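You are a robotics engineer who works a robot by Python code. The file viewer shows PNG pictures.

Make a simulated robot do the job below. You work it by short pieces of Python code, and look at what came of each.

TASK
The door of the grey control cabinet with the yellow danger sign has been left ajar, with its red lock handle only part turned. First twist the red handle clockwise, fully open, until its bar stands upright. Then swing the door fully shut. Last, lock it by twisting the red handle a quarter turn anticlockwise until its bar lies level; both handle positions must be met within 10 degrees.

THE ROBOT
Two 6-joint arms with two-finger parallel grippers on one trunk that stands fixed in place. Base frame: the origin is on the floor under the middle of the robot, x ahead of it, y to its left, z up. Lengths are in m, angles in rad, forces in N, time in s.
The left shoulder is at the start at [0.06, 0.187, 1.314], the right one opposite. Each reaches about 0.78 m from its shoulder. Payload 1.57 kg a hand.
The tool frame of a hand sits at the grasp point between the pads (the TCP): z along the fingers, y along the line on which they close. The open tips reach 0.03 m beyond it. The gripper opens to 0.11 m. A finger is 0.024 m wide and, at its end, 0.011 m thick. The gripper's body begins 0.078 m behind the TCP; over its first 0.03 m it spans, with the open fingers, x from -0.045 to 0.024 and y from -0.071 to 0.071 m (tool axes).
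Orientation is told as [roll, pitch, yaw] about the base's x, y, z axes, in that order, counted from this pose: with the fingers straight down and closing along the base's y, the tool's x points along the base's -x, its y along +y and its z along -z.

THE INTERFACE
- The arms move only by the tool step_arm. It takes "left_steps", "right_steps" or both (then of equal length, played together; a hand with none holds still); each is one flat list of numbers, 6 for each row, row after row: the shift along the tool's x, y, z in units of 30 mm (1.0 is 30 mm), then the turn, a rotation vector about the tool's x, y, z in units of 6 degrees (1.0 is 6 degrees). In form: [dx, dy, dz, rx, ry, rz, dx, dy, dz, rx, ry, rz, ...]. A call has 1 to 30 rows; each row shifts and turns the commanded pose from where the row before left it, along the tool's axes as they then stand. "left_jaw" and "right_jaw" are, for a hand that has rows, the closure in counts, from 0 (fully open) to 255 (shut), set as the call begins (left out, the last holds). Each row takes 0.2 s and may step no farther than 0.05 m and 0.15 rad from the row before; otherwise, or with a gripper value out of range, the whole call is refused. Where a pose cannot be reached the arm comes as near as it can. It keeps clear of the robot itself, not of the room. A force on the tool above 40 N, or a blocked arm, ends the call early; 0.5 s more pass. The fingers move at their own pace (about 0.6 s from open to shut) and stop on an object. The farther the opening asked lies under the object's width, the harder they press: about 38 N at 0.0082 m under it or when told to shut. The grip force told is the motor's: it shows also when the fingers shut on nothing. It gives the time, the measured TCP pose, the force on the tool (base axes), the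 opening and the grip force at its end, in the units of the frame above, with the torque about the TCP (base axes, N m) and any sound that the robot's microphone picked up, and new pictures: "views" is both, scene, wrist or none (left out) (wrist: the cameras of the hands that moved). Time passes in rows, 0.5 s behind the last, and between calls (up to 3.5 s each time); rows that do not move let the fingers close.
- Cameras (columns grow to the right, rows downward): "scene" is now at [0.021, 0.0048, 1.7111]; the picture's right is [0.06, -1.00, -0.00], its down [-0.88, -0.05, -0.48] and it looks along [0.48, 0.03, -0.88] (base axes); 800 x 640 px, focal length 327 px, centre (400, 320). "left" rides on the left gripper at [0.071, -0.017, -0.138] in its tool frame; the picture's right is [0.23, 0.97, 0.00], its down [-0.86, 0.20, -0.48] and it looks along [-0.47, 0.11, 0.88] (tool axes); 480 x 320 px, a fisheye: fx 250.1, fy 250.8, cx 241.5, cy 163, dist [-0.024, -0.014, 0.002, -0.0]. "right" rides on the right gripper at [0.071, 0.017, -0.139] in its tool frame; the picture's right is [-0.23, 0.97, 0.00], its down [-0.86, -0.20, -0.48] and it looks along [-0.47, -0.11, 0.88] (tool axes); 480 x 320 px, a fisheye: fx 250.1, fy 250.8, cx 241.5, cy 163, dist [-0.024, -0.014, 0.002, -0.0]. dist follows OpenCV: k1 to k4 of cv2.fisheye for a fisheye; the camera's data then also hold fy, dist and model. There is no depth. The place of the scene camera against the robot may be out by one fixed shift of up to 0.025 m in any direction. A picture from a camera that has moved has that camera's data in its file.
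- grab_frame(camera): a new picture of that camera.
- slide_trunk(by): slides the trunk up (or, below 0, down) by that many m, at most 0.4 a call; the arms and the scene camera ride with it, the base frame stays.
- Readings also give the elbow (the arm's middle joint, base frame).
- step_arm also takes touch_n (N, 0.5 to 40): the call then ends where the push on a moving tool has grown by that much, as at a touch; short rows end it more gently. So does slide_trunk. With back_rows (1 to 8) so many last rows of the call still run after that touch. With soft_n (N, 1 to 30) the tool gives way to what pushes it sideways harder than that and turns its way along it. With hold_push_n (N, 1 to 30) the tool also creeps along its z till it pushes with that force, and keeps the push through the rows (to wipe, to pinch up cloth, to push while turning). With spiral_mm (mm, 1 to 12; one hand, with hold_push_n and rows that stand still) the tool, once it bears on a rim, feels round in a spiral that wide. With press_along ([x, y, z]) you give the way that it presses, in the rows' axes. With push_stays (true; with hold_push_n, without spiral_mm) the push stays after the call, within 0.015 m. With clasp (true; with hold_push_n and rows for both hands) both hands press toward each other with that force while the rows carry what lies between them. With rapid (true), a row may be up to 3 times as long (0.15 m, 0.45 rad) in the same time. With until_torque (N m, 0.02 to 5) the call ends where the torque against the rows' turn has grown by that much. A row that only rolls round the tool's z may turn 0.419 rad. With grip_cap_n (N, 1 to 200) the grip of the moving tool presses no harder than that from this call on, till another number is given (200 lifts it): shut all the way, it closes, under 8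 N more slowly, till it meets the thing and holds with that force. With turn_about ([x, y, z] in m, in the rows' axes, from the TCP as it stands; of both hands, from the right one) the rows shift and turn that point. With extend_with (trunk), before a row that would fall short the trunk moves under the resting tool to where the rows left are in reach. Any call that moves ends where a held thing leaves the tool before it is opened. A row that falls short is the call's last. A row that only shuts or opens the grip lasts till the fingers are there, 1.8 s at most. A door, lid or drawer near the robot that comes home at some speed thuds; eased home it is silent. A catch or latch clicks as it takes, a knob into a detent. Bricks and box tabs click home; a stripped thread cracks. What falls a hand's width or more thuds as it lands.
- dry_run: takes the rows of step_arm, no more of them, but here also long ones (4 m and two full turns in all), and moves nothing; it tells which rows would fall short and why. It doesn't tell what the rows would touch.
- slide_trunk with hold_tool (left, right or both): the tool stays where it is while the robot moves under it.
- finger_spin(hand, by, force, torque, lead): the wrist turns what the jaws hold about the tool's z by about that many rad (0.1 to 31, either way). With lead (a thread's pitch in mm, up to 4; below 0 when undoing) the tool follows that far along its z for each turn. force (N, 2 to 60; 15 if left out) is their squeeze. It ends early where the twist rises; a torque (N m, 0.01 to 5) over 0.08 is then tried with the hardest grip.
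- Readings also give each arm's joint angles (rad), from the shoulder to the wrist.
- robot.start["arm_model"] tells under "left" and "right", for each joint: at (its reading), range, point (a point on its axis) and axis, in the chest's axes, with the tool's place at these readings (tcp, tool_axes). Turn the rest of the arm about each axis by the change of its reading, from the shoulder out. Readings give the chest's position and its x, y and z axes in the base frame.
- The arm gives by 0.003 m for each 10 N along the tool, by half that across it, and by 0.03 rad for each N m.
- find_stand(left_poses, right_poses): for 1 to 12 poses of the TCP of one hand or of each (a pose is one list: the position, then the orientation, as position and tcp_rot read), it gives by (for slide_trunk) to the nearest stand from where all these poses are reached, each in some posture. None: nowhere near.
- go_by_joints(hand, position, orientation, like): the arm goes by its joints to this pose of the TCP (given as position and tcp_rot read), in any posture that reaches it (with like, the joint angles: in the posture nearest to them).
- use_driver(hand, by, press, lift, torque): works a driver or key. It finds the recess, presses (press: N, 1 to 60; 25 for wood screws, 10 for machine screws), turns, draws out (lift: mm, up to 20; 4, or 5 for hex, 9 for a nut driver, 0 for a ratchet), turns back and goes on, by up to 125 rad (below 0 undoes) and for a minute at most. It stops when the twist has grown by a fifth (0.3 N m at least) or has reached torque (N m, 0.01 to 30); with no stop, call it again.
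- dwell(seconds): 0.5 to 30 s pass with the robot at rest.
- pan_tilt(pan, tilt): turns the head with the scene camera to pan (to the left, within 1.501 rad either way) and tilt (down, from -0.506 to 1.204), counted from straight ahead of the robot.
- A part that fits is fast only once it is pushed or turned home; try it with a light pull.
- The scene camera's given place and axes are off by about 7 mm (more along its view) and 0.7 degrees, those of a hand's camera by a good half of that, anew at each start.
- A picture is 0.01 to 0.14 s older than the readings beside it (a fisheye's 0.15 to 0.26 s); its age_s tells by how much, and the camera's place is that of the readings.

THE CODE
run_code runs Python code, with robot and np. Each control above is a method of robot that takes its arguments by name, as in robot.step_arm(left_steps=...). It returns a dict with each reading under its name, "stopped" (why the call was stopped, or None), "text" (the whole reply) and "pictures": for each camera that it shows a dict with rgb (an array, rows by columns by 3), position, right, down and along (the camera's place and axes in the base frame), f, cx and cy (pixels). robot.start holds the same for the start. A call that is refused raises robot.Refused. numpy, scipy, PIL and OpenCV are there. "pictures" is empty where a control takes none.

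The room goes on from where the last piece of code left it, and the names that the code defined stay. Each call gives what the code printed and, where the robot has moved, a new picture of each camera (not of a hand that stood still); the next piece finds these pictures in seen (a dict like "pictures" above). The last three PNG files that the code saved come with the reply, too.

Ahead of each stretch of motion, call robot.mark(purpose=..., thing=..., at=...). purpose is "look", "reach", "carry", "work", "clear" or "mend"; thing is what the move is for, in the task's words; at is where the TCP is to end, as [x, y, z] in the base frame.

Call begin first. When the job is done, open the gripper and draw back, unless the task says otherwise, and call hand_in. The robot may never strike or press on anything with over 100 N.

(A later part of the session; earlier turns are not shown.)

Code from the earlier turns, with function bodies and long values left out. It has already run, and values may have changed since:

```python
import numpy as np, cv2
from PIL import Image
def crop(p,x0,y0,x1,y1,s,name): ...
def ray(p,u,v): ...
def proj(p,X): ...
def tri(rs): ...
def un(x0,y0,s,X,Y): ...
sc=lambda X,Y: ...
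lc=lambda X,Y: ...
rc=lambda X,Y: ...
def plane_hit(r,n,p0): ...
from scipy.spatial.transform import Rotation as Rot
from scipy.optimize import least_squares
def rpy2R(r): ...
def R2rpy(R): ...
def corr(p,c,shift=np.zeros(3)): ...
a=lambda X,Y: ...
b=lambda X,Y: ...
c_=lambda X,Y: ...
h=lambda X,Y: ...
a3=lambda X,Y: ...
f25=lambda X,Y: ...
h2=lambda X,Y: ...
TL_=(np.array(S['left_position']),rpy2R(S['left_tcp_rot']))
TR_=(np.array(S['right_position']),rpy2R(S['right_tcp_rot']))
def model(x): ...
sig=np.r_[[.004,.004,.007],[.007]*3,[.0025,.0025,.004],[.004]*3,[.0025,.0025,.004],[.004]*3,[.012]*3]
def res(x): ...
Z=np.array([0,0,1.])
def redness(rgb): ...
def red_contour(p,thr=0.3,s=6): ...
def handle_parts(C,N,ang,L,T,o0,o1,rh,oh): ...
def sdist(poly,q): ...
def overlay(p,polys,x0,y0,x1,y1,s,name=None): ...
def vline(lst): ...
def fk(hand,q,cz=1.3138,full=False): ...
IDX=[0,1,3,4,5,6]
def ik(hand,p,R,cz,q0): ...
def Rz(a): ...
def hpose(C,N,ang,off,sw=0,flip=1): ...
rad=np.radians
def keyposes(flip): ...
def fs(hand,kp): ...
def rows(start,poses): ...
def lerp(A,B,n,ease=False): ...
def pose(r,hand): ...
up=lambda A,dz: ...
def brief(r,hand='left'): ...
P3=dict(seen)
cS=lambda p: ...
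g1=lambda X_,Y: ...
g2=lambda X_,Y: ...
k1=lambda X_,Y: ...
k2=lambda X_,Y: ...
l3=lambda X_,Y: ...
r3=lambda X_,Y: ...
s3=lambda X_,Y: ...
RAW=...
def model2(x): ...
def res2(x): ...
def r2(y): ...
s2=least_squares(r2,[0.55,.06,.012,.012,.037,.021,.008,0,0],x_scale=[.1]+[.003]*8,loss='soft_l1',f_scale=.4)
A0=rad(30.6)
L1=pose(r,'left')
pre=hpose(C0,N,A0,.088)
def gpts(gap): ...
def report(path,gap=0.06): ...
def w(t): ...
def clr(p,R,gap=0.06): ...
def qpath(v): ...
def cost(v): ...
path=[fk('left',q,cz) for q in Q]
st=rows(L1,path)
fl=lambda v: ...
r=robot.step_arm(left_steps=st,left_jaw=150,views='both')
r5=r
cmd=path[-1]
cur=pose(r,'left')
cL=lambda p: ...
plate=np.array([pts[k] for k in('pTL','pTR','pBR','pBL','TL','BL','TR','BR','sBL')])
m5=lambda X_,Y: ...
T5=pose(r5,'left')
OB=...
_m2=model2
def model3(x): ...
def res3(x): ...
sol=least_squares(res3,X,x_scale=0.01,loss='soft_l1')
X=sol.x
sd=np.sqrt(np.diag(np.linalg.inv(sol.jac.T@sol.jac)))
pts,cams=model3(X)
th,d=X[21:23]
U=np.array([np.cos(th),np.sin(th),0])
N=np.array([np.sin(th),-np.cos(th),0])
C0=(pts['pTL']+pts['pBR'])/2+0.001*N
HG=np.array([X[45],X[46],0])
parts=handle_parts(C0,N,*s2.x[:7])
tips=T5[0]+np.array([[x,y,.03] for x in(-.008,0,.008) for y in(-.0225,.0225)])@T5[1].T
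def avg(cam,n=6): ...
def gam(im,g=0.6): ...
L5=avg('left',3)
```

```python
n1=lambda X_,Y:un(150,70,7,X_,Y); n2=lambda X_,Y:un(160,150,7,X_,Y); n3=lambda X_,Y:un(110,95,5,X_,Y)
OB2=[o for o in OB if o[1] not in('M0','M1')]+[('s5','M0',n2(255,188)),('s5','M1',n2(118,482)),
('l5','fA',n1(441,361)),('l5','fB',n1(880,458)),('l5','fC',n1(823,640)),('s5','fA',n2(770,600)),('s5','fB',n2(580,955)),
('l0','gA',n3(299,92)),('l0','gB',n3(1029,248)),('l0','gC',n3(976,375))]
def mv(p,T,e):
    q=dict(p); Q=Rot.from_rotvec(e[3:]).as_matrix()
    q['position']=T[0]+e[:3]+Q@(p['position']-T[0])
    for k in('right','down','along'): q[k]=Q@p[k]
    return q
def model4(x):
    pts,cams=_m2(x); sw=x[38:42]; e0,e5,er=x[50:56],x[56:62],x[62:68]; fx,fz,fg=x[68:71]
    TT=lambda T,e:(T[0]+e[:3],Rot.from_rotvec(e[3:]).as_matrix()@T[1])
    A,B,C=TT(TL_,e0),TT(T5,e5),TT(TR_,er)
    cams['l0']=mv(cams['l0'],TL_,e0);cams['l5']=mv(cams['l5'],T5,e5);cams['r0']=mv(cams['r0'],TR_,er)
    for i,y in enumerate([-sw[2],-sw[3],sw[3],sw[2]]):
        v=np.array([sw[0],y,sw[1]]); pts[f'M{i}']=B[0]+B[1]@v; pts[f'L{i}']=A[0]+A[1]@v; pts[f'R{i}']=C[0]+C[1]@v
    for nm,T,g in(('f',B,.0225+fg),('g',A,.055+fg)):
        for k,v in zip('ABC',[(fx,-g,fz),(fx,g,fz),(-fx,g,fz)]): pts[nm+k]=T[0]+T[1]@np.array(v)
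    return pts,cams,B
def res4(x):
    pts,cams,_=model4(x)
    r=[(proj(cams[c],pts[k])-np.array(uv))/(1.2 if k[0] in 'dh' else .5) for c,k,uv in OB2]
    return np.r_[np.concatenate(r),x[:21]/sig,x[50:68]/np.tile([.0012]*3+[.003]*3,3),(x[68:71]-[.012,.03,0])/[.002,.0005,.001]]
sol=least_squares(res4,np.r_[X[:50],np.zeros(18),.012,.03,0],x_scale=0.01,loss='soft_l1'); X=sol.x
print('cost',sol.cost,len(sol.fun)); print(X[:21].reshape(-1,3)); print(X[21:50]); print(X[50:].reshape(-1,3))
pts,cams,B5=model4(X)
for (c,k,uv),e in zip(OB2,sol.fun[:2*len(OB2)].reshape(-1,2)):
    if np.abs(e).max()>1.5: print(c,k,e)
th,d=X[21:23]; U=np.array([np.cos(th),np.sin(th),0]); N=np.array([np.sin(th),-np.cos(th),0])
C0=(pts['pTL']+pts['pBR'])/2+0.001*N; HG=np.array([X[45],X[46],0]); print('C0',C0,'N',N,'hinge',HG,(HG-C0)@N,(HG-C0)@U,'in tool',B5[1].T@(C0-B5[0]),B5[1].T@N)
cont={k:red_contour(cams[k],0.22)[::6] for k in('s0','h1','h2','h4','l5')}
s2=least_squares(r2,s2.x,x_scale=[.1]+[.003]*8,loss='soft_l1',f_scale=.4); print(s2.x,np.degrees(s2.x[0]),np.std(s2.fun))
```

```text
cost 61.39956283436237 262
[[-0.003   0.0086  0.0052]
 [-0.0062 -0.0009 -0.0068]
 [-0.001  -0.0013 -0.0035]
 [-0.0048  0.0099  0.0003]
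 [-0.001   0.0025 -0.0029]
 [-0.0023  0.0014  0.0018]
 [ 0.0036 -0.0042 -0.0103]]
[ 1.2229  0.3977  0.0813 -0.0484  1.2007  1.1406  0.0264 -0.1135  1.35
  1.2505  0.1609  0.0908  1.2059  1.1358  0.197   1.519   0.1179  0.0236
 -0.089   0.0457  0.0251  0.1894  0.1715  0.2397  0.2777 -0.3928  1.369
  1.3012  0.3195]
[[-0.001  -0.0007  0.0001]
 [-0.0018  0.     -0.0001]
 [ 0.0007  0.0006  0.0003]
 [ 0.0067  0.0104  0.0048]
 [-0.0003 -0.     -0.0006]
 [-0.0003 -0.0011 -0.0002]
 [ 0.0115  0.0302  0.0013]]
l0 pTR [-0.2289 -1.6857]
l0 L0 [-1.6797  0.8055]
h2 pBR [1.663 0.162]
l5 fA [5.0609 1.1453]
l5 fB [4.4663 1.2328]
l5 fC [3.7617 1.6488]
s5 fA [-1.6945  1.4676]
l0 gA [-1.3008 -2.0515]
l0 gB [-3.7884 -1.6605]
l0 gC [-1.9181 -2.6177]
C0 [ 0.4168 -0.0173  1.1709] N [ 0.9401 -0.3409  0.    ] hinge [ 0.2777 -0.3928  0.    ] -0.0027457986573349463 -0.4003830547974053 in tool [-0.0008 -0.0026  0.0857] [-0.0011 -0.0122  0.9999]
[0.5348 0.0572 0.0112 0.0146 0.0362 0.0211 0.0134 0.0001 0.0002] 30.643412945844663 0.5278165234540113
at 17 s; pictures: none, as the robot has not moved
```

```python
def relcam(p,T): return {**p,'position':T[1].T@(p['position']-T[0]),**{k:T[1].T@p[k] for k in('right','down','along')}}
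def putcam(p,T): return {**p,'position':T[1]@p['position']+T[0],**{k:T[1]@p[k] for k in('right','down','along')}}
for k,T in(('l0',TL_),('l3',L1),('l5',T5)):
    q=relcam(RAW[k],T); print(k,q['position'],q['right'],q['along'])
MOUNT=relcam(RAW['l0'],TL_)
RAW['l5']={**putcam(MOUNT,T5),'rgb':RAW['l5']['rgb']}
sol=least_squares(res4,np.r_[X[:50],np.zeros(18),.012,.03,0],x_scale=0.01,loss='soft_l1'); X=sol.x
print('cost',sol.cost,len(sol.fun)); print(X[:21].reshape(-1,3)); print(X[21:50]); print(X[50:].reshape(-1,3))
pts,cams,B5=model4(X)
for (c,k,uv),e in zip(OB2,sol.fun[:2*len(OB2)].reshape(-1,2)):
    if np.abs(e).max()>1.5: print(c,k,e)
th,d=X[21:23]; U=np.array([np.cos(th),np.sin(th),0]); N=np.array([np.sin(th),-np.cos(th),0])
C0=(pts['pTL']+pts['pBR'])/2+0.001*N; HG=np.array([X[45],X[46],0]); print('C0',C0,'N',N,'hinge',HG,(HG-C0)@N,(HG-C0)@U,'in tool',B5[1].T@(C0-B5[0]),B5[1].T@N)
print('true-cmd',B5[0]-cmd[0],Rot.from_matrix(cmd[1].T@B5[1]).as_rotvec())
```

```text
l0 [ 0.0714 -0.0164 -0.1393] [ 0.2256  0.9743 -0.0018] [-0.4666  0.1097  0.8777]
l3 [ 0.073  -0.0186 -0.1389] [ 0.226   0.9742 -0.0017] [-0.4671  0.1098  0.8773]
l5 [ 0.072  -0.0188 -0.1393] [0.2283 0.9736 0.001 ] [-0.4662  0.1084  0.878 ]
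cost 29.911758690780374 262
[[-0.0027  0.009   0.0056]
 [-0.0062 -0.0012 -0.0069]
 [-0.001  -0.0016 -0.0021]
 [-0.0029  0.0062  0.    ]
 [-0.0009  0.0021 -0.0014]
 [-0.0017  0.0029  0.0021]
 [ 0.004  -0.004  -0.0107]]
[ 1.2227  0.3981  0.0817 -0.0481  1.1998  1.1397  0.0266 -0.1132  1.3491
  1.2496  0.1612  0.0912  1.2049  1.1348  0.1971  1.5181  0.1172  0.0229
 -0.0871  0.0459  0.0252  0.1896  0.1697  0.2469  0.2782 -0.3925  1.3681
  1.3003  0.3194]
[[-0.0004  0.0001  0.0003]
 [ 0.0005 -0.0004  0.0003]
 [-0.0003  0.0002 -0.0002]
 [ 0.0025  0.0029  0.0002]
 [-0.0001 -0.0004 -0.0002]
 [-0.0008 -0.0008 -0.0003]
 [ 0.0114  0.0299  0.0011]]
l0 pTR [-0.0649 -1.603 ]
h2 pBR [1.5644 0.2045]
C0 [ 0.4173 -0.0172  1.1699] N [ 0.94   -0.3412  0.    ] hinge [ 0.2782 -0.3925  0.    ] -0.0027360203720777627 -0.4001894789167221 in tool [-0.0014 -0.001   0.0869] [-0.0005 -0.0026  1.    ]
true-cmd [ 0.     -0.0013 -0.    ] [-0.0029  0.0001  0.0033]
at 17 s; pictures: none, as the robot has not moved
```

```python
cmd=B5; OFF=0.047
g=hpose(C0,N,A0,OFF)
robot.mark(purpose="reach",thing="red lock handle",at=fl(g[0]))
r=robot.step_arm(left_steps=rows(cmd,lerp(cmd,g,4,True)),left_jaw=180); cmd=g; brief(r)
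if r['stopped'] is None and np.linalg.norm(r['left_force'])<4:
    r=robot.step_arm(left_steps=[0.]*6,left_jaw=255,views='both'); brief(r); r6=r
    print(pose(r,'left')[0]-cmd[0])
    Image.fromarray(np.hstack([overlay(r['pictures']['left'],[],170,60,310,200,5),overlay(cS(r['pictures']['scene']),[np.array([pts[k] for k in('pTL','pTR','pBR','pBL','TL','BL')])],190,180,330,320,5)])).save('c1.png')
```

```text
t 18.5 stop None p [0.3721, -0.0011, 1.169] F [0.5, -0.2, 0.5] M [-0.01, 0.01, 0.01] gap 0.0322 grip 0.2 q [-0.894, -0.171, 0.0, 0.941, -0.702, 0.932, 1.501] chest [0.0002, 0.0003, 0.678]
   | left joints allow a turn about the tool's z of: [4.538, -1.396]
t 19.3 stop None p [0.3727, -0.002, 1.1707] F [0.6, -0.8, 3.3] M [0.03, 0.02, 0.01] gap 0.0134 grip 38.0 q [-0.897, -0.171, 0.0, 0.939, -0.707, 0.934, 1.503] chest [0.0001, 0.0001, 0.678]
   | left_mean force: [0.08, -0.49, 1.21]
   | right_mean force: [-0.08, -0.37, 0.12]
   | left joints allow a turn about the tool's z of: [4.538, -1.396]
[-0.0004 -0.0008  0.0008]
at 19 s; pictures: scene, left, c1.png
```

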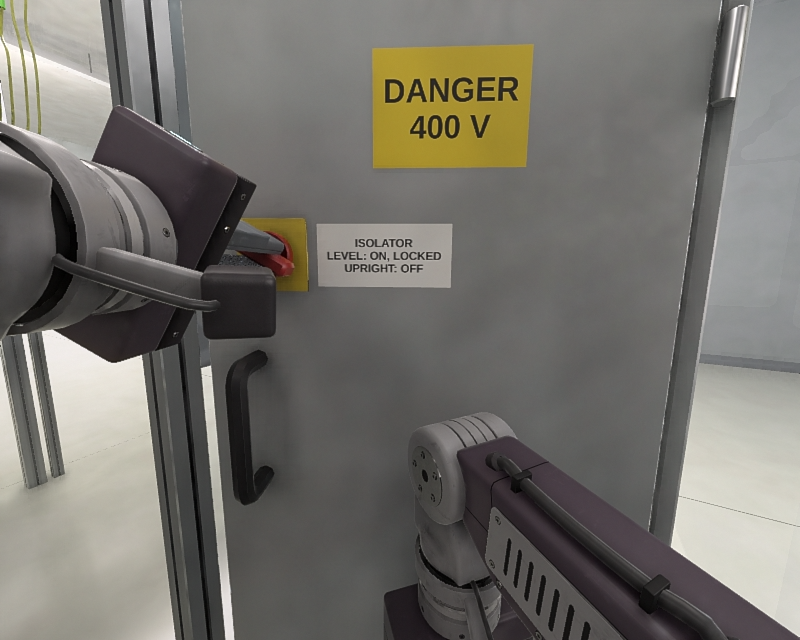

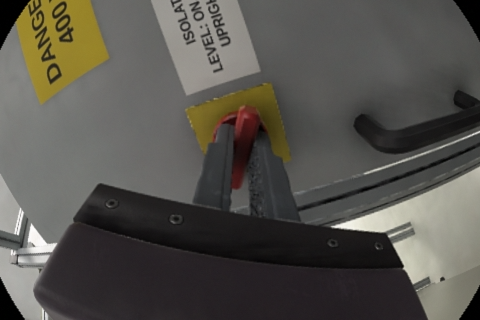

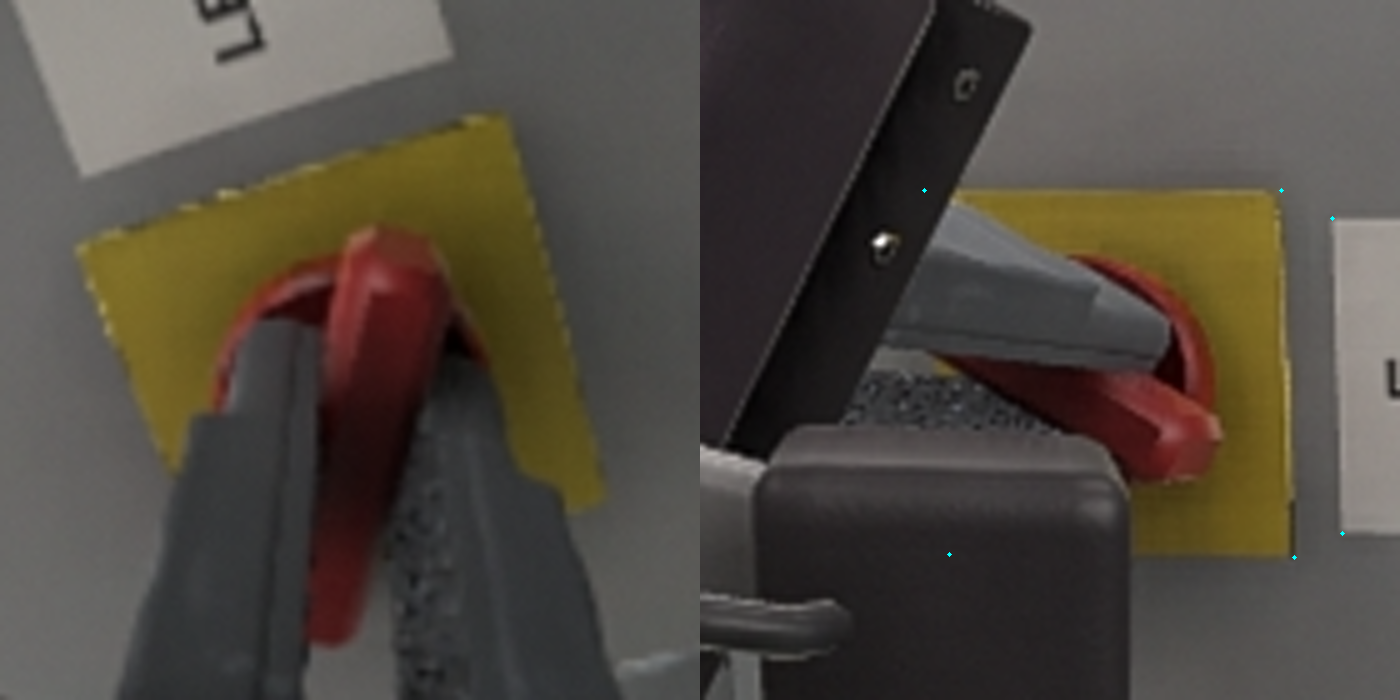

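```python
def barang(r,Nn):
    R=pose(r,'left')[1]; Uu=np.cross(Z,Nn); e=R[:,0]; return np.degrees(np.arctan2(-e@Z,-e@Uu))
g=hpose(C0,N,rad(90),OFF)
robot.mark(purpose="work",thing="red lock handle",at=fl(g[0]))
r=robot.step_arm(left_steps=rows(cmd,lerp(cmd,g,11,True)),until_torque=1.0,views='both'); brief(r); r7=r
if r['stopped'] is None: cmd=g
print(barang(r,N),pose(r,'left')[0]-g[0])
Image.fromarray(np.hstack([overlay(r['pictures']['left'],[],170,60,310,200,5),overlay(cS(r['pictures']['scene']),[np.array([pts[k] for k in('pTL','pTR','pBR','pBL','TL','BL')]),handle_parts(C0,N,rad(90),*s2.x[1:7])[0]],190,180,330,320,5)])).save('c1.png')
```

```text
t 22.5 stop None p [0.3739, -0.0015, 1.1687] F [-0.4, 1.4, -4.7] M [-0.06, -0.11, 0.11] gap 0.0135 grip 37.8 q [-0.895, -0.171, 0.0, 0.939, -0.703, 0.935, 0.469] chest [0.0004, 0.0005, 0.6778]
   | left joints allow a turn about the tool's z of: [3.491, -2.443]
   | heard: click
89.89788555221939 [ 0.0008 -0.0003 -0.0012]
at 22 s; pictures: scene, left, c1.png
```

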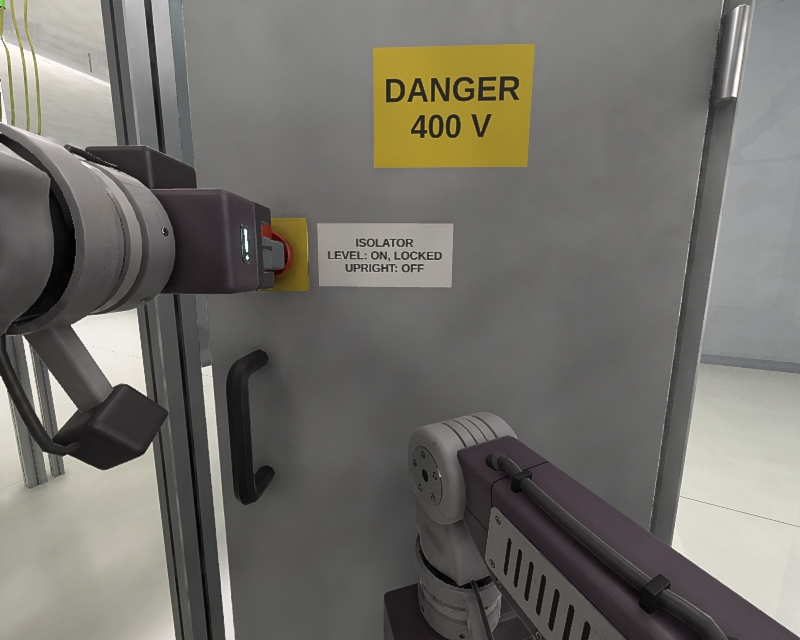

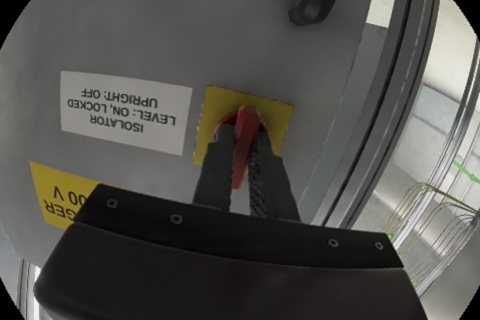

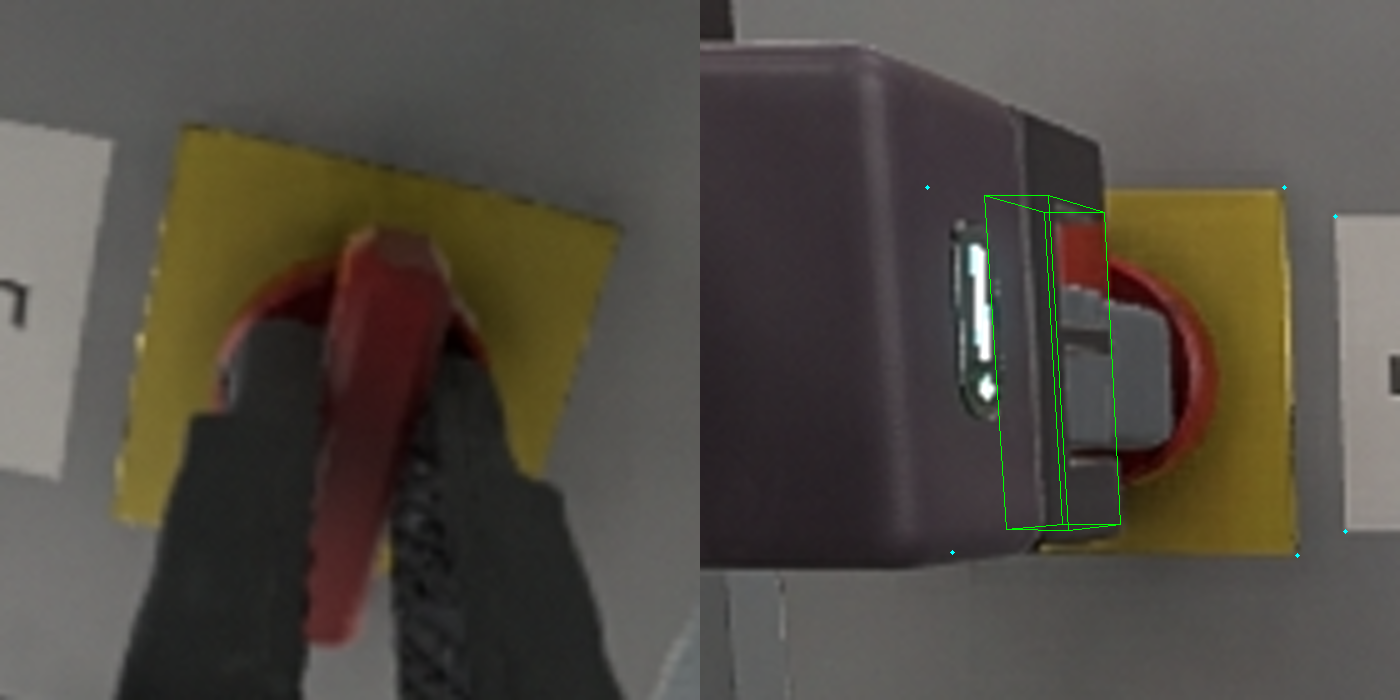

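```python
C1=C0-Z*0.0006
for cz_ in (0.678,0.76,0.78,0.80):
    q=np.array(r['left_joint angles']); print(cz_)
    for s in (0,6,8,10,12,18,26,28):
        q,e=ik('left',*hpose(C1,N,rad(90),OFF,rad(s)),cz_,[-.7,0,0,1,-.3,.8,.2]); print('  ',s,np.round(q[IDX],2),round(e,4),np.round(fk('left',q,cz_,True)[2][5],3))
print('post',[plane_hit(ray(cams[k],*uv),Z,[0,0,0]) for k,uv in [('s3',s3(138,1415)),('s3',s3(192,1370)),('l3',l3(765,480)),('l3',l3(812,485))]])
```

```text
0.678
   0 [-0.89 -0.17  0.94 -0.7   0.93  0.47] 0.0 [0.145 0.082 1.169]
   6 [-0.61 -0.07  0.84 -0.22  0.81  0.15] 0.0 [0.195 0.093 1.169]
   8 [-0.54 -0.02  0.78 -0.08  0.81  0.05] 0.0 [0.212 0.096 1.169]
   10 [-0.49  0.04  0.71  0.05  0.82 -0.03] 0.0 [0.229 0.098 1.169]
   12 [-0.44  0.11  0.61  0.15  0.85 -0.1 ] 0.0 [0.246 0.099 1.169]
   18 [-0.36  0.36  0.25  0.37  0.96 -0.21] 0.0076 [0.295 0.1   1.158]
   26 [-0.33  0.48  0.25  0.62  0.83 -0.4 ] 0.0314 [0.349 0.09  1.125]
   28 [-0.33  0.51  0.25  0.67  0.8  -0.45] 0.0383 [0.361 0.085 1.117]
0.76
   0 [-0.95 -0.31  1.4  -0.97  0.81  0.82] 0.0176 [0.148 0.064 1.188]
   6 [-0.61 -0.31  1.49 -0.39  0.42  0.36] 0.0 [0.195 0.093 1.169]
   8 [-0.54 -0.27  1.46 -0.15  0.39  0.13] 0.0 [0.212 0.096 1.169]
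   10 [-0.49 -0.22  1.42  0.1   0.38 -0.09] 0.0 [0.229 0.098 1.169]
   12 [-0.44 -0.17  1.38  0.31  0.39 -0.29] 0.0 [0.246 0.099 1.169]
   18 [-0.35 -0.01  1.2   0.72  0.48 -0.66] 0.0 [0.298 0.1   1.169]
   26 [-0.3   0.28  0.82  0.88  0.67 -0.76] 0.0 [0.366 0.092 1.169]
   28 [-0.3   0.38  0.65  0.87  0.74 -0.72] 0.0 [0.383 0.089 1.169]
0.78
   0 [-0.98 -0.31  1.47 -1.05  0.83  0.92] 0.0256 [0.149 0.054 1.194]
   6 [-0.62 -0.31  1.55 -0.46  0.39  0.44] 0.007 [0.199 0.089 1.176]
   8 [-0.54 -0.3   1.57 -0.18  0.31  0.17] 0.0 [0.212 0.096 1.169]
   10 [-0.49 -0.26  1.54  0.12  0.29 -0.12] 0.0 [0.229 0.098 1.169]
   12 [-0.44 -0.21  1.49  0.39  0.31 -0.38] 0.0 [0.246 0.099 1.169]
   18 [-0.35 -0.04  1.33  0.85  0.42 -0.81] 0.0 [0.298 0.1   1.169]
   26 [-0.3   0.22  1.    1.01  0.6  -0.92] 0.0 [0.366 0.092 1.169]
   28 [-0.3   0.3   0.88  1.01  0.66 -0.9 ] 0.0 [0.383 0.089 1.169]
0.8
   0 [-1.01 -0.31  1.55 -1.14  0.84  1.03] 0.0326 [0.15  0.044 1.197]
   6 [-0.63 -0.31  1.61 -0.57  0.36  0.54] 0.0143 [0.203 0.083 1.182]
   8 [-0.54 -0.31  1.65 -0.24  0.25  0.23] 0.0038 [0.215 0.094 1.172]
   10 [-0.49 -0.28  1.64  0.17  0.21 -0.16] 0.0 [0.229 0.098 1.169]
   12 [-0.44 -0.23  1.6   0.52  0.23 -0.51] 0.0 [0.246 0.099 1.169]
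   18 [-0.35 -0.07  1.45  1.02  0.36 -0.99] 0.0 [0.298 0.1   1.169]
   26 [-0.3   0.18  1.14  1.15  0.55 -1.09] 0.0 [0.366 0.092 1.169]
   28 [-0.3   0.26  1.04  1.14  0.6  -1.06] 0.0 [0.383 0.089 1.169]
post [array([0.5504, 0.1455, 0.    ]), array([0.564 , 0.1049, 0.    ]), array([0.5565, 0.1043, 0.    ]), array([0.5516, 0.1482, 0.    ])]
at 22 s; pictures: none, as the robot has not moved
```

```python
arc=lambda ss:[hpose(C1,N,rad(90),OFF,rad(s)) for s in ss]
def ftool(r):
    R=pose(r,'left')[1]; print('   F tool',np.round(R.T@r['left_force'],1),'M tool',np.round(R.T@r['left_moment'],2),'err',np.round(R.T@(pose(r,'left')[0]-cmd[0]),4))
robot.mark(purpose="work",thing="cabinet door",at=fl(arc([25.5])[0][0]))
pa=arc([1.2,3.2,5.5,8,10])
r=robot.step_arm(left_steps=rows(cmd,pa)); cmd=pa[-1]; brief(r); ftool(r)
if r['stopped'] is None and np.linalg.norm(r['left_force'])<14:
    r=robot.slide_trunk(by=0.09,hold_tool='left'); brief(r); ftool(r)
    print(robot.dry_run(left_steps=rows(cmd,arc([12,14,16,18,20,22,24,26,28])))['text'])
```

```text
t 23.9 stop None p [0.4383, -0.0225, 1.1688] F [1.2, 1.7, 1.7] M [0.13, 0.25, 0.06] gap 0.0135 grip 38.1 q [-0.483, 0.038, 0.0, 0.705, 0.054, 0.829, -0.037] chest [0.0005, 0.0003, 0.6781]
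   | left joints allow a turn about the tool's z of: [2.967, -2.967]
   F tool [-1.7  2.1  0.2] M tool [-0.06  0.28 -0.01] err [ 0.0005  0.0003 -0.0017]
t 25.7 stop None p [0.4387, -0.0227, 1.1683] F [3.0, 2.3, 1.2] M [-0.28, -0.45, -0.01] gap 0.0135 grip 38.0 q [-0.49, -0.246, 0.0, 1.497, 0.11, 0.3, -0.105] chest [-0.0, -0.0005, 0.7686]
   F tool [-1.2  3.5  1.5] M tool [ 0.01 -0.53 -0.02] err [ 0.001   0.0003 -0.0013]
every row is in reach
at 26 s; pictures: scene, right, left
```

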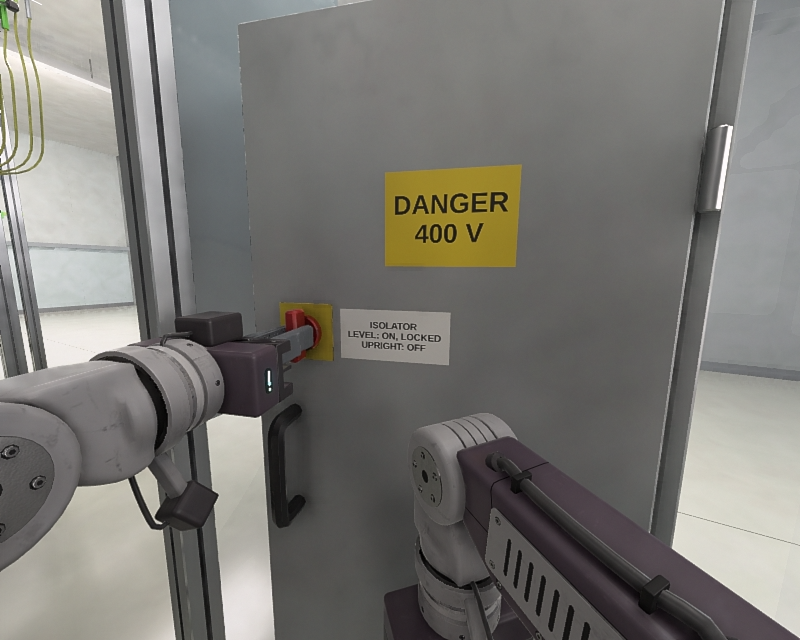

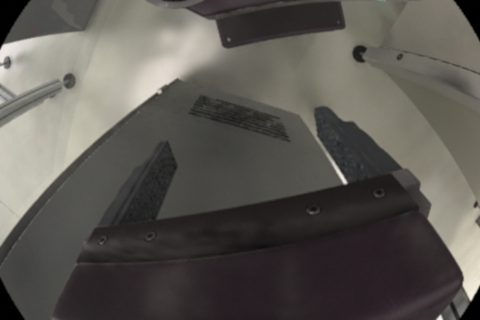

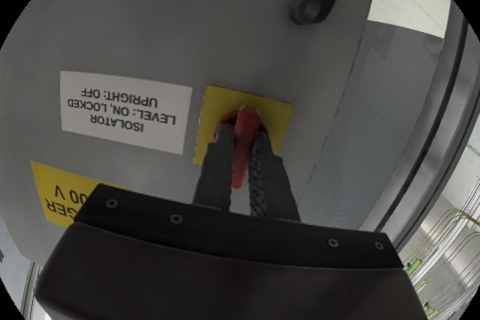

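```python
def swing_of(r):
    p=pose(r,'left')[0]-HG; p0=arc([0])[0][0]-HG
    return np.degrees(np.arctan2(p0[1],p0[0])-np.arctan2(p[1],p[0]))
robot.mark(purpose="work",thing="cabinet door",at=fl(arc([25.5])[0][0]))
pa=arc([11.2,13,15,17,19,21,22.5])
r=robot.step_arm(left_steps=rows(cmd,pa)); cmd=pa[-1]; brief(r); ftool(r); print(swing_of(r))
if r['stopped'] is None and np.linalg.norm(r['left_force'])<14:
    pa=arc(np.arange(23,28.1,0.5))
    r=robot.step_arm(left_steps=rows(cmd,pa),touch_n=10,views='both'); brief(r); sw=swing_of(r); print('swing',sw); cmd=arc([sw])[0]; ftool(r); r8=r
```

```text
t 27.5 stop None p [0.5169, -0.0669, 1.1689] F [2.4, 2.4, 2.5] M [0.22, 0.34, 0.32] gap 0.0135 grip 37.9 q [-0.316, 0.122, 0.0, 1.077, 0.899, 0.557, -0.819] chest [0.0003, -0.0005, 0.7683]
   | left joints allow a turn about the tool's z of: [2.094, -3.84]
   F tool [-2.5  3.4  0.2] M tool [-0.32  0.4  -0.07] err [0.0004 0.0012 0.0007]
22.615067685721105
t 29.6 stop stopped in row 8 (left hand): the force on the tool changed by as much as was asked; the commanded pose now lies on the row's line, as far along as the tool got p [0.53, -0.0778, 1.1688] F [-2.7, 4.0, -0.5] M [-0.21, -0.38, 0.17] gap 0.0135 grip 38.2 q [-0.302, 0.223, 0.0, 0.939, 0.923, 0.625, -0.822] chest [-0.0004, -0.0003, 0.7683]
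   | left joints allow a turn about the tool's z of: [2.094, -3.84]
   | stopped in row 8 (left hand): the force on the tool changed by as much as was asked; the commanded pose now lies on the row's line, as far along as the tool got
swing 25.034002840934058
   F tool [ 0.5  0.9 -4.7] M tool [-0.17 -0.42  0.12] err [ 0.0005  0.0004 -0.    ]
at 30 s; pictures: scene, left
```

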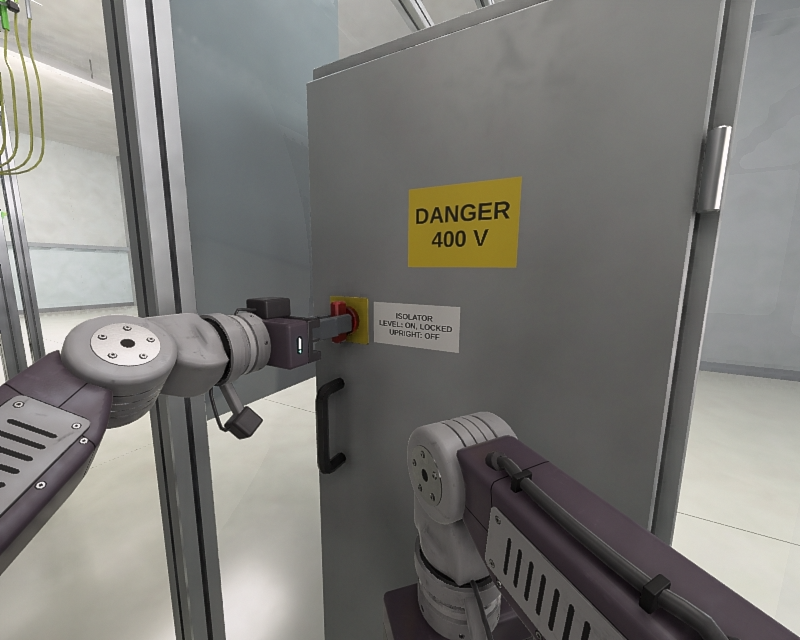

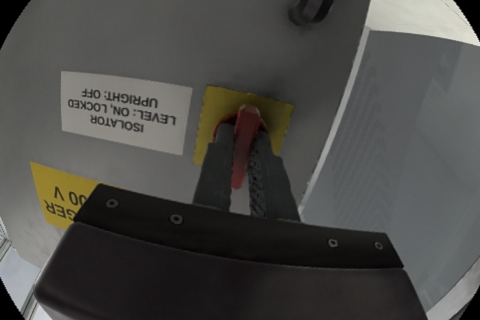

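```python
Hs=avg('scene',4); Lc=avg('left',3); Rc=avg('right',3)
crop(gam(Hs['rgb']),290,0,590,110,4.5,'c1.png'); crop(gam(Lc['rgb']),180,0,420,230,4.5,'c2.png'); crop(gam(Rc['rgb']),130,50,370,220,5,'c3.png')
gr=Hs['rgb'].astype(float).mean(2)
for x in (325,360,400,440,480,510): 
    y0=int(80-(x-315)*0.335); print(x,max(y0-18,0),gr[max(y0-18,0):y0+8,x].round().astype(int))
```

```text
325 58 [154 154 155 155 155 157 142 114  99 101  99 100  98  97  95  93  92  92
 194 106 102 106 106 107 107 107]
360 46 [163 161 160 160 162 184 151 109 106 110 108 107 106 106 103 102 100  91
 152 123 110 112 112 111 112 111]
400 33 [160 161 161 163 159 118 119 118 119 116 114 112 110 108 106 104 105 120
 137 122 120 121 120 120 120 120]
440 20 [158 158 167 157 127 128 127 127 126 125 124 122 121 120 122 115 100 177
 132 131 132 132 132 132 132 132]
480 6 [129 130 164 132 130 132 132 133 131 131 130 128 125 124 122 120 105 160
 137 136 138 138 138 138 138 138]
510 0 [131 129 126 129 127 126 125 125 122 120 122 117 101 184 157 137 139 139
 139 138 138 138]
at 30 s; pictures: c1.png, c2.png, c3.png
```

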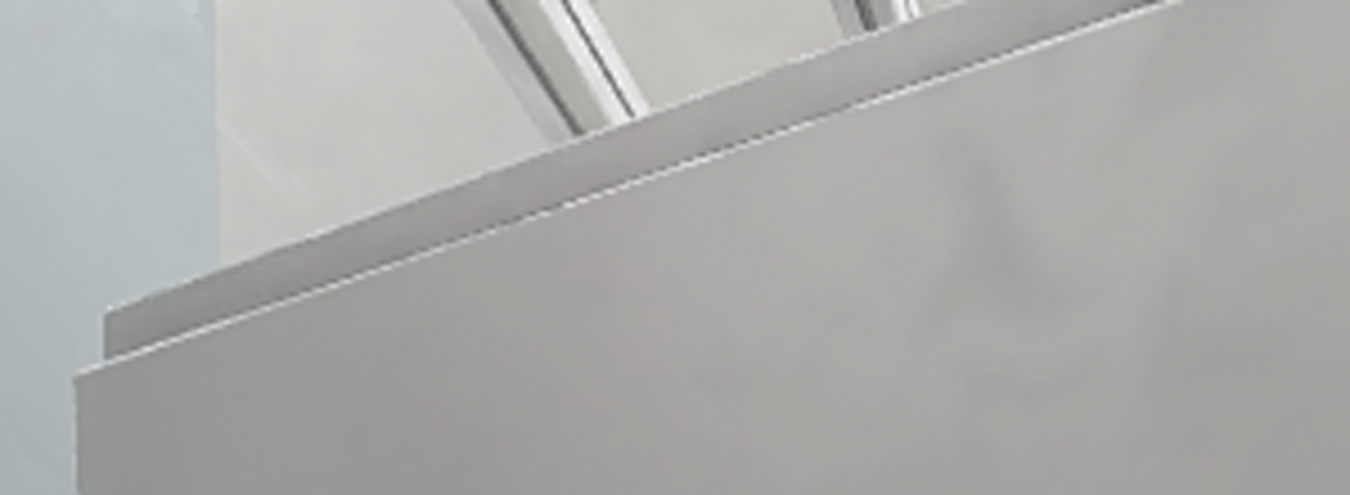

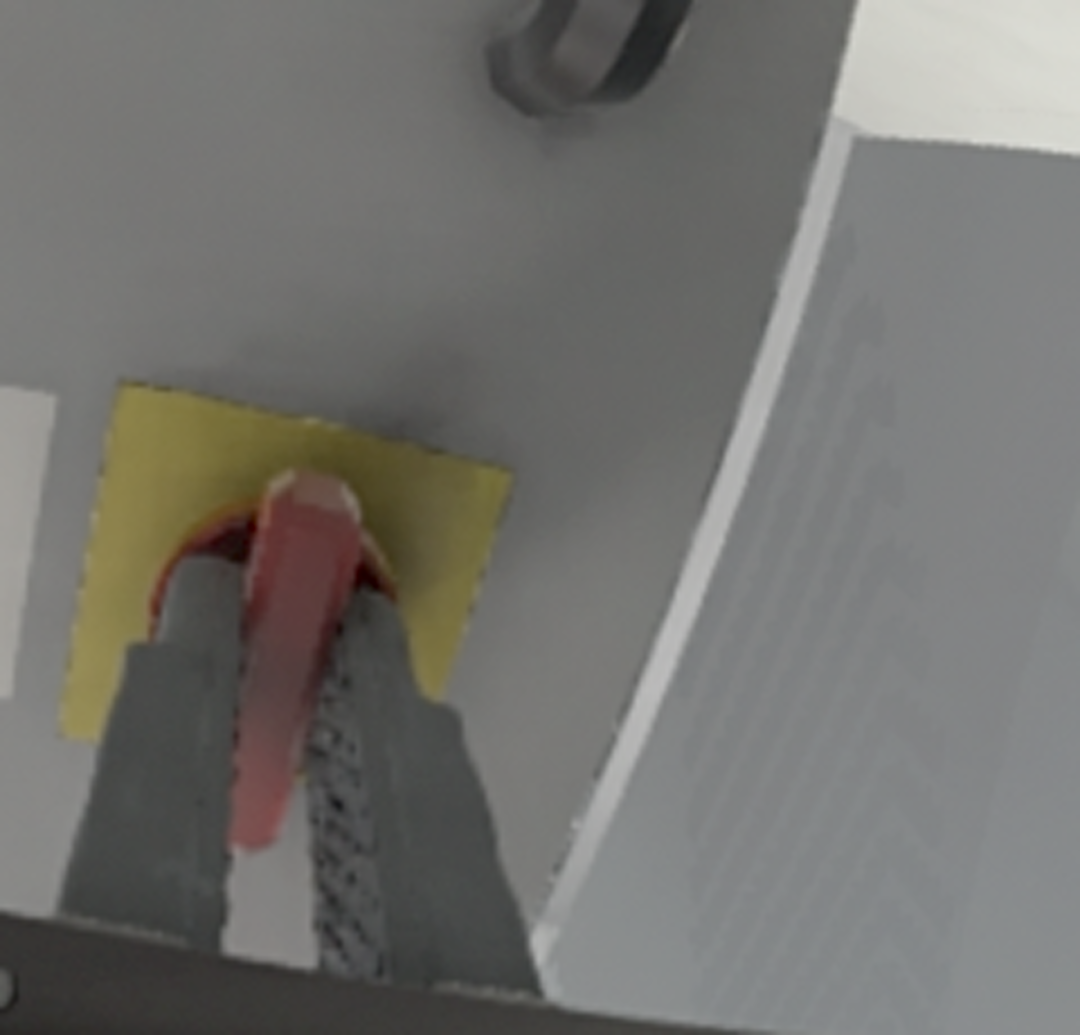

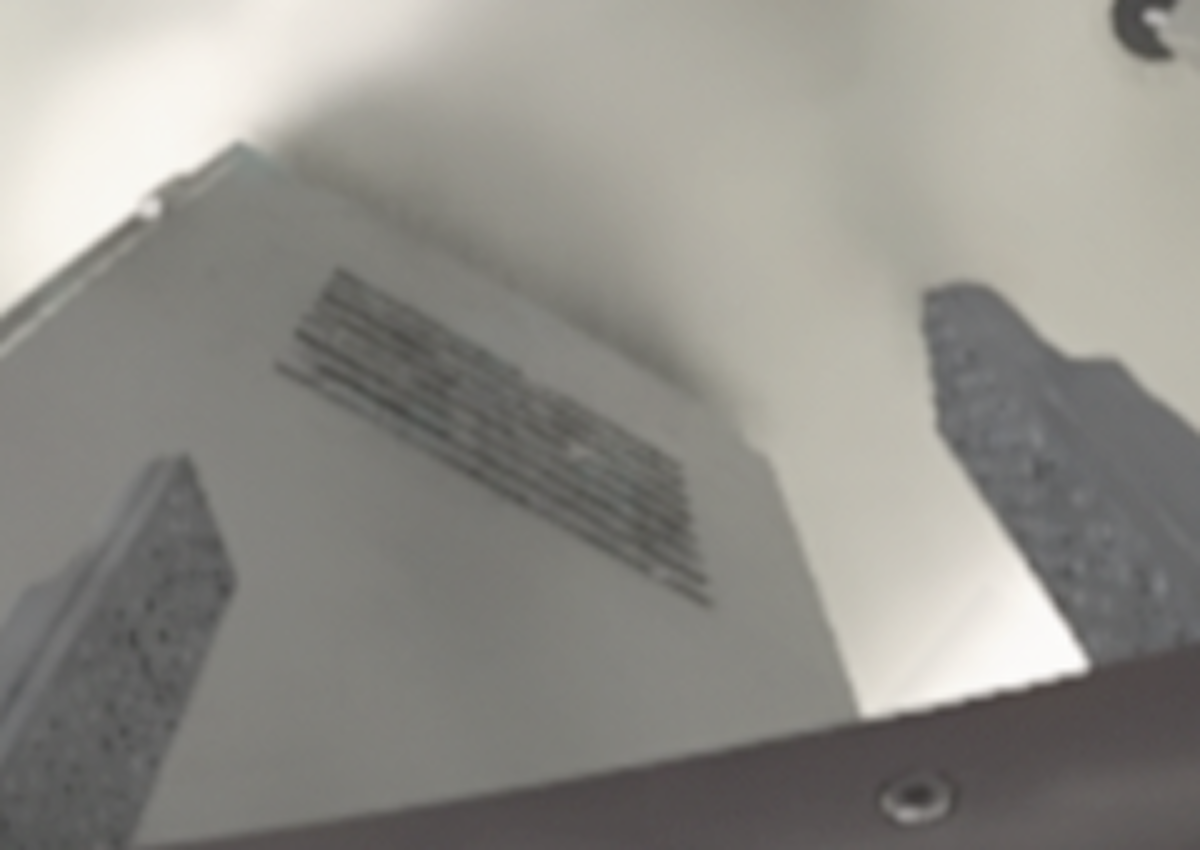

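```python
cs_=cS(Hs)
def edge_dir(uvs,z):
    Q=np.array([plane_hit(ray(cs_,*uv),Z,[0,0,z]) for uv in uvs]); v=np.linalg.svd(Q-Q.mean(0))[2][0]; v*=np.sign(v[0])
    return np.degrees(np.arctan2(v[1],v[0])),Q[0]
print('door',edge_dir([(325,76),(360,64.3),(400,50.8),(440,37.0),(480,23.1),(510,13.2)],1.518))
print('cab',edge_dir([(325,64.5),(360,52.2),(400,37.4),(440,23.4),(480,8.9),un(290,0,4.5,965,0)],1.546))
K=tri([ray(cs_,*un(290,0,4.5,104,311)),ray(cams['h1'],*h2(548,134))]); Nc=Rz(-rad(sw))@N; Cc=HG+Rz(-rad(sw))@(C1-HG)
print('cab corner',K,'behind door face by',(K[0]-Cc)@Nc)
```

```text
door (np.float64(44.93919502506439), array([ 0.5931, -0.0871,  1.518 ]))
cab (np.float64(44.95633600453736), array([ 0.6172, -0.0897,  1.546 ]))
cab corner (array([ 0.6393, -0.074 ,  1.5491]), [0.001, 0.001]) behind door face by 0.027626151893572235
at 30 s; pictures: none, as the robot has not moved
```

```python
a_now=barang(r8,Nc); print(a_now)
n=15; ts=np.arange(0,n+1)/n; ts=0.5*ts+0.5*(3*ts**2-2*ts**3)
st=[]
for i,dt in enumerate(np.diff(ts)): st+=[0,0,0.0005/0.03 if i==0 else 0,0,0,float(-dt*90/6)]
dr=robot.dry_run(left_steps=st); print(dr['text']); assert 'every row' in dr['text']
robot.mark(purpose="work",thing="red lock handle",at=fl(cmd[0]))
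r=robot.step_arm(left_steps=st,until_torque=1.0,views='both'); brief(r); r9=r; ftool(r); print(barang(r,Nc),swing_of(r))
```

```text
89.95906148242277
every row is in reach
t 32.8 stop None p [0.5297, -0.078, 1.1697] F [-0.1, 2.8, 4.7] M [0.24, 0.14, 0.5] gap 0.0135 grip 37.9 q [-0.298, 0.225, 0.0, 0.934, 0.937, 0.632, 0.737] chest [-0.0003, -0.0005, 0.7684]
   | left joints allow a turn about the tool's z of: [3.665, -2.269]
   | heard: click
   F tool [-1.9 -4.7 -2.1] M tool [-0.27 -0.5   0.07] err [-0.     -0.0004 -0.0001]
0.1718972276517553 25.01845593039936
at 33 s; pictures: scene, left
```

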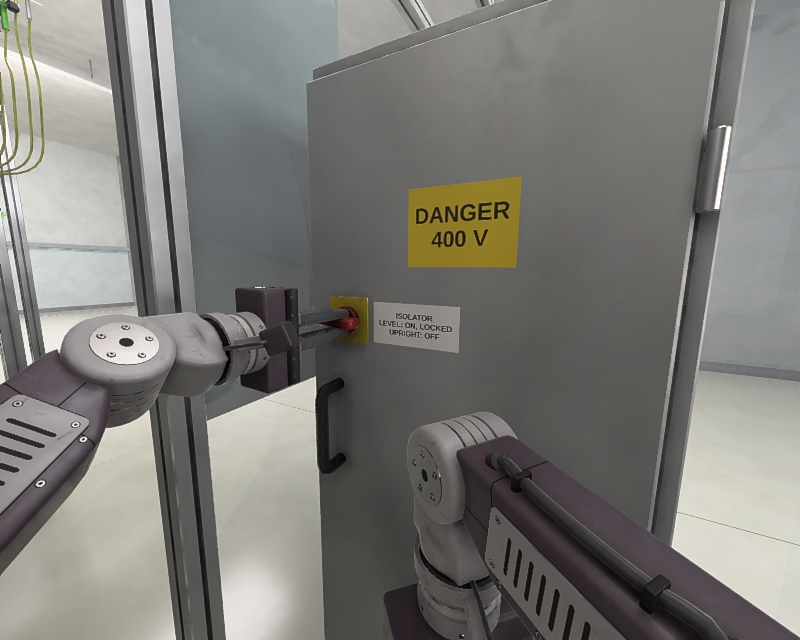

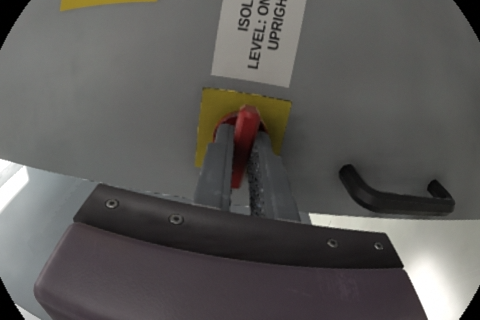

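```python
back=[]
for dz in (.012,.022,.026,.026,.018,.008): back+=[0,0,-dz/.03,0,0,0]
dr=robot.dry_run(left_steps=back); print(dr['text']); assert 'every row' in dr['text']
robot.mark(purpose="clear",thing="red lock handle",at=fl(cmd[0]-Nc*0.112))
r=robot.step_arm(left_steps=[0.]*6,left_jaw=150); brief(r)
assert r['left_finger_gap']>0.03
r=robot.step_arm(left_steps=back,left_jaw=0,views='both'); brief(r)
Hf=r['pictures']['scene']; Lf=r['pictures']['left']
cf={'s':cS(Hf),'l':corr({**putcam(MOUNT,pose(r,'left')),'rgb':Lf['rgb']},X[6:12])}
for k,cm in cf.items():
    q=red_contour(cm,0.22)[::4]
    def rr(y):
        box,hub=handle_parts(Cc+np.cross(Z,Nc)*y[1]+Z*y[2],Nc,y[0],*s2.x[1:7]); return np.minimum(sdist(proj(cm,box),q),sdist(proj(cm,hub),q))
    s_=least_squares(rr,[0.05,0,0],x_scale=[.1,.003,.003],loss='soft_l1',f_scale=.4); print(k,'bar deg',np.degrees(s_.x[0]),s_.x[1:],np.std(s_.fun))
g_=lambda p:cv2.cvtColor(p['rgb'][40:280,290:540],cv2.COLOR_RGB2GRAY).astype(np.float32)
print('door shift px',cv2.phaseCorrelate(g_(Hs),g_(Hf)))
Image.fromarray(np.hstack([overlay(Lf,[],180,50,300,170,6),overlay(Hf,[],300,260,420,380,6)])).save('c1.png')
```

```text
every row is in reach
t 34.1 stop None p [0.5298, -0.0787, 1.1695] F [0.6, 0.1, -0.2] M [0.02, 0.0, 0.03] gap 0.0448 grip 0.0 q [-0.297, 0.225, 0.0, 0.934, 0.939, 0.634, 0.737] chest [-0.0, -0.001, 0.7682]
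   | left_mean force: [0.34, 0.27, 1.04]
   | right_mean force: [-0.44, 0.12, -0.37]
   | left joints allow a turn about the tool's z of: [3.665, -2.269]
t 35.7 stop None p [0.4534, 0.0013, 1.1688] F [0.4, 0.0, 0.7] M [-0.03, 0.02, 0.01] gap 0.1098 grip 0.0 q [-0.051, -0.12, 0.0, 1.358, 1.241, 0.808, 0.463] chest [-0.0003, -0.0008, 0.7682]
   | left joints allow a turn about the tool's z of: [3.491, -2.443]
s bar deg 1.2522431905696114 [0.001 0.001] 0.2908671229579533
l bar deg 1.2030206869973712 [ 0.0019 -0.0001] 0.5018374274622496
door shift px ((-0.6273171424758601, -0.4378799776932425), 0.9812013428370158)
at 36 s; pictures: scene, left, c1.png
```

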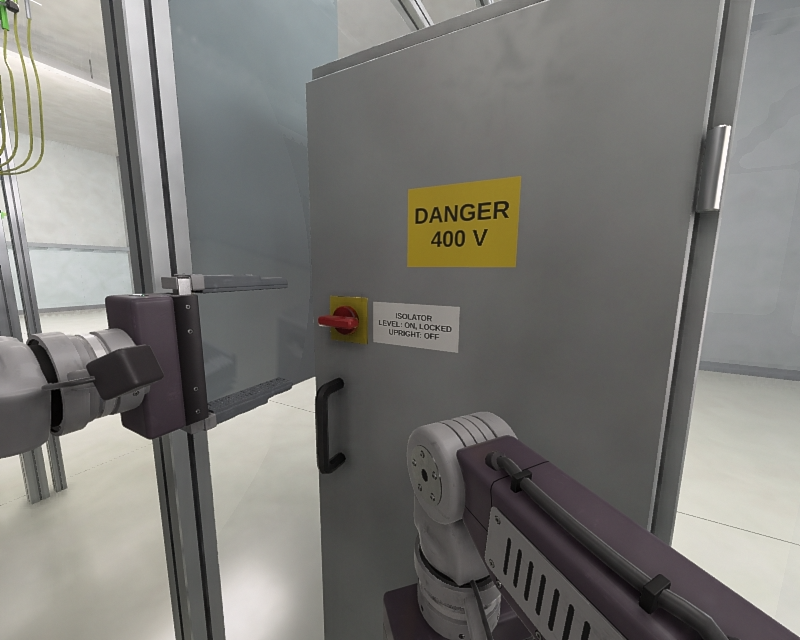

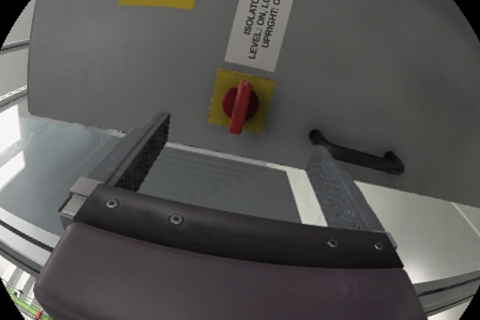

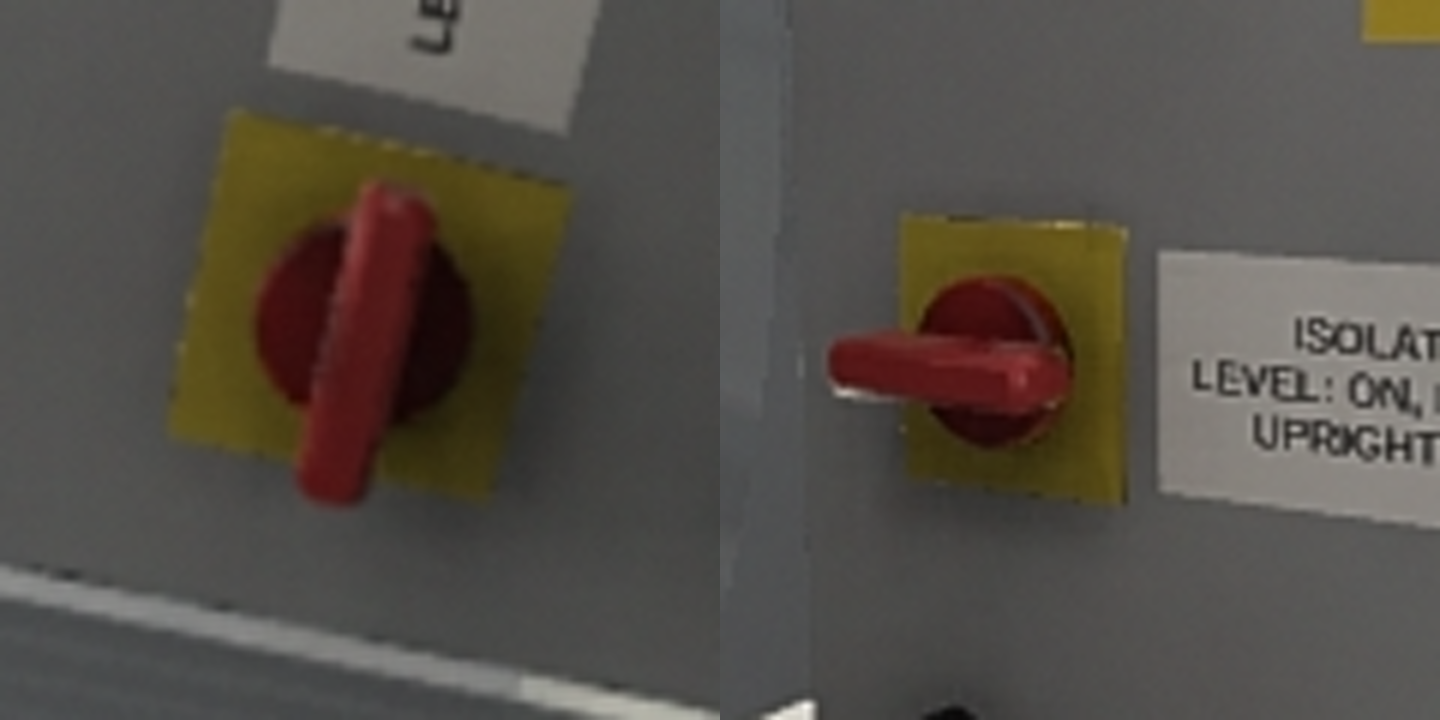

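Request:
hand_in()

```text
Handed in.
```

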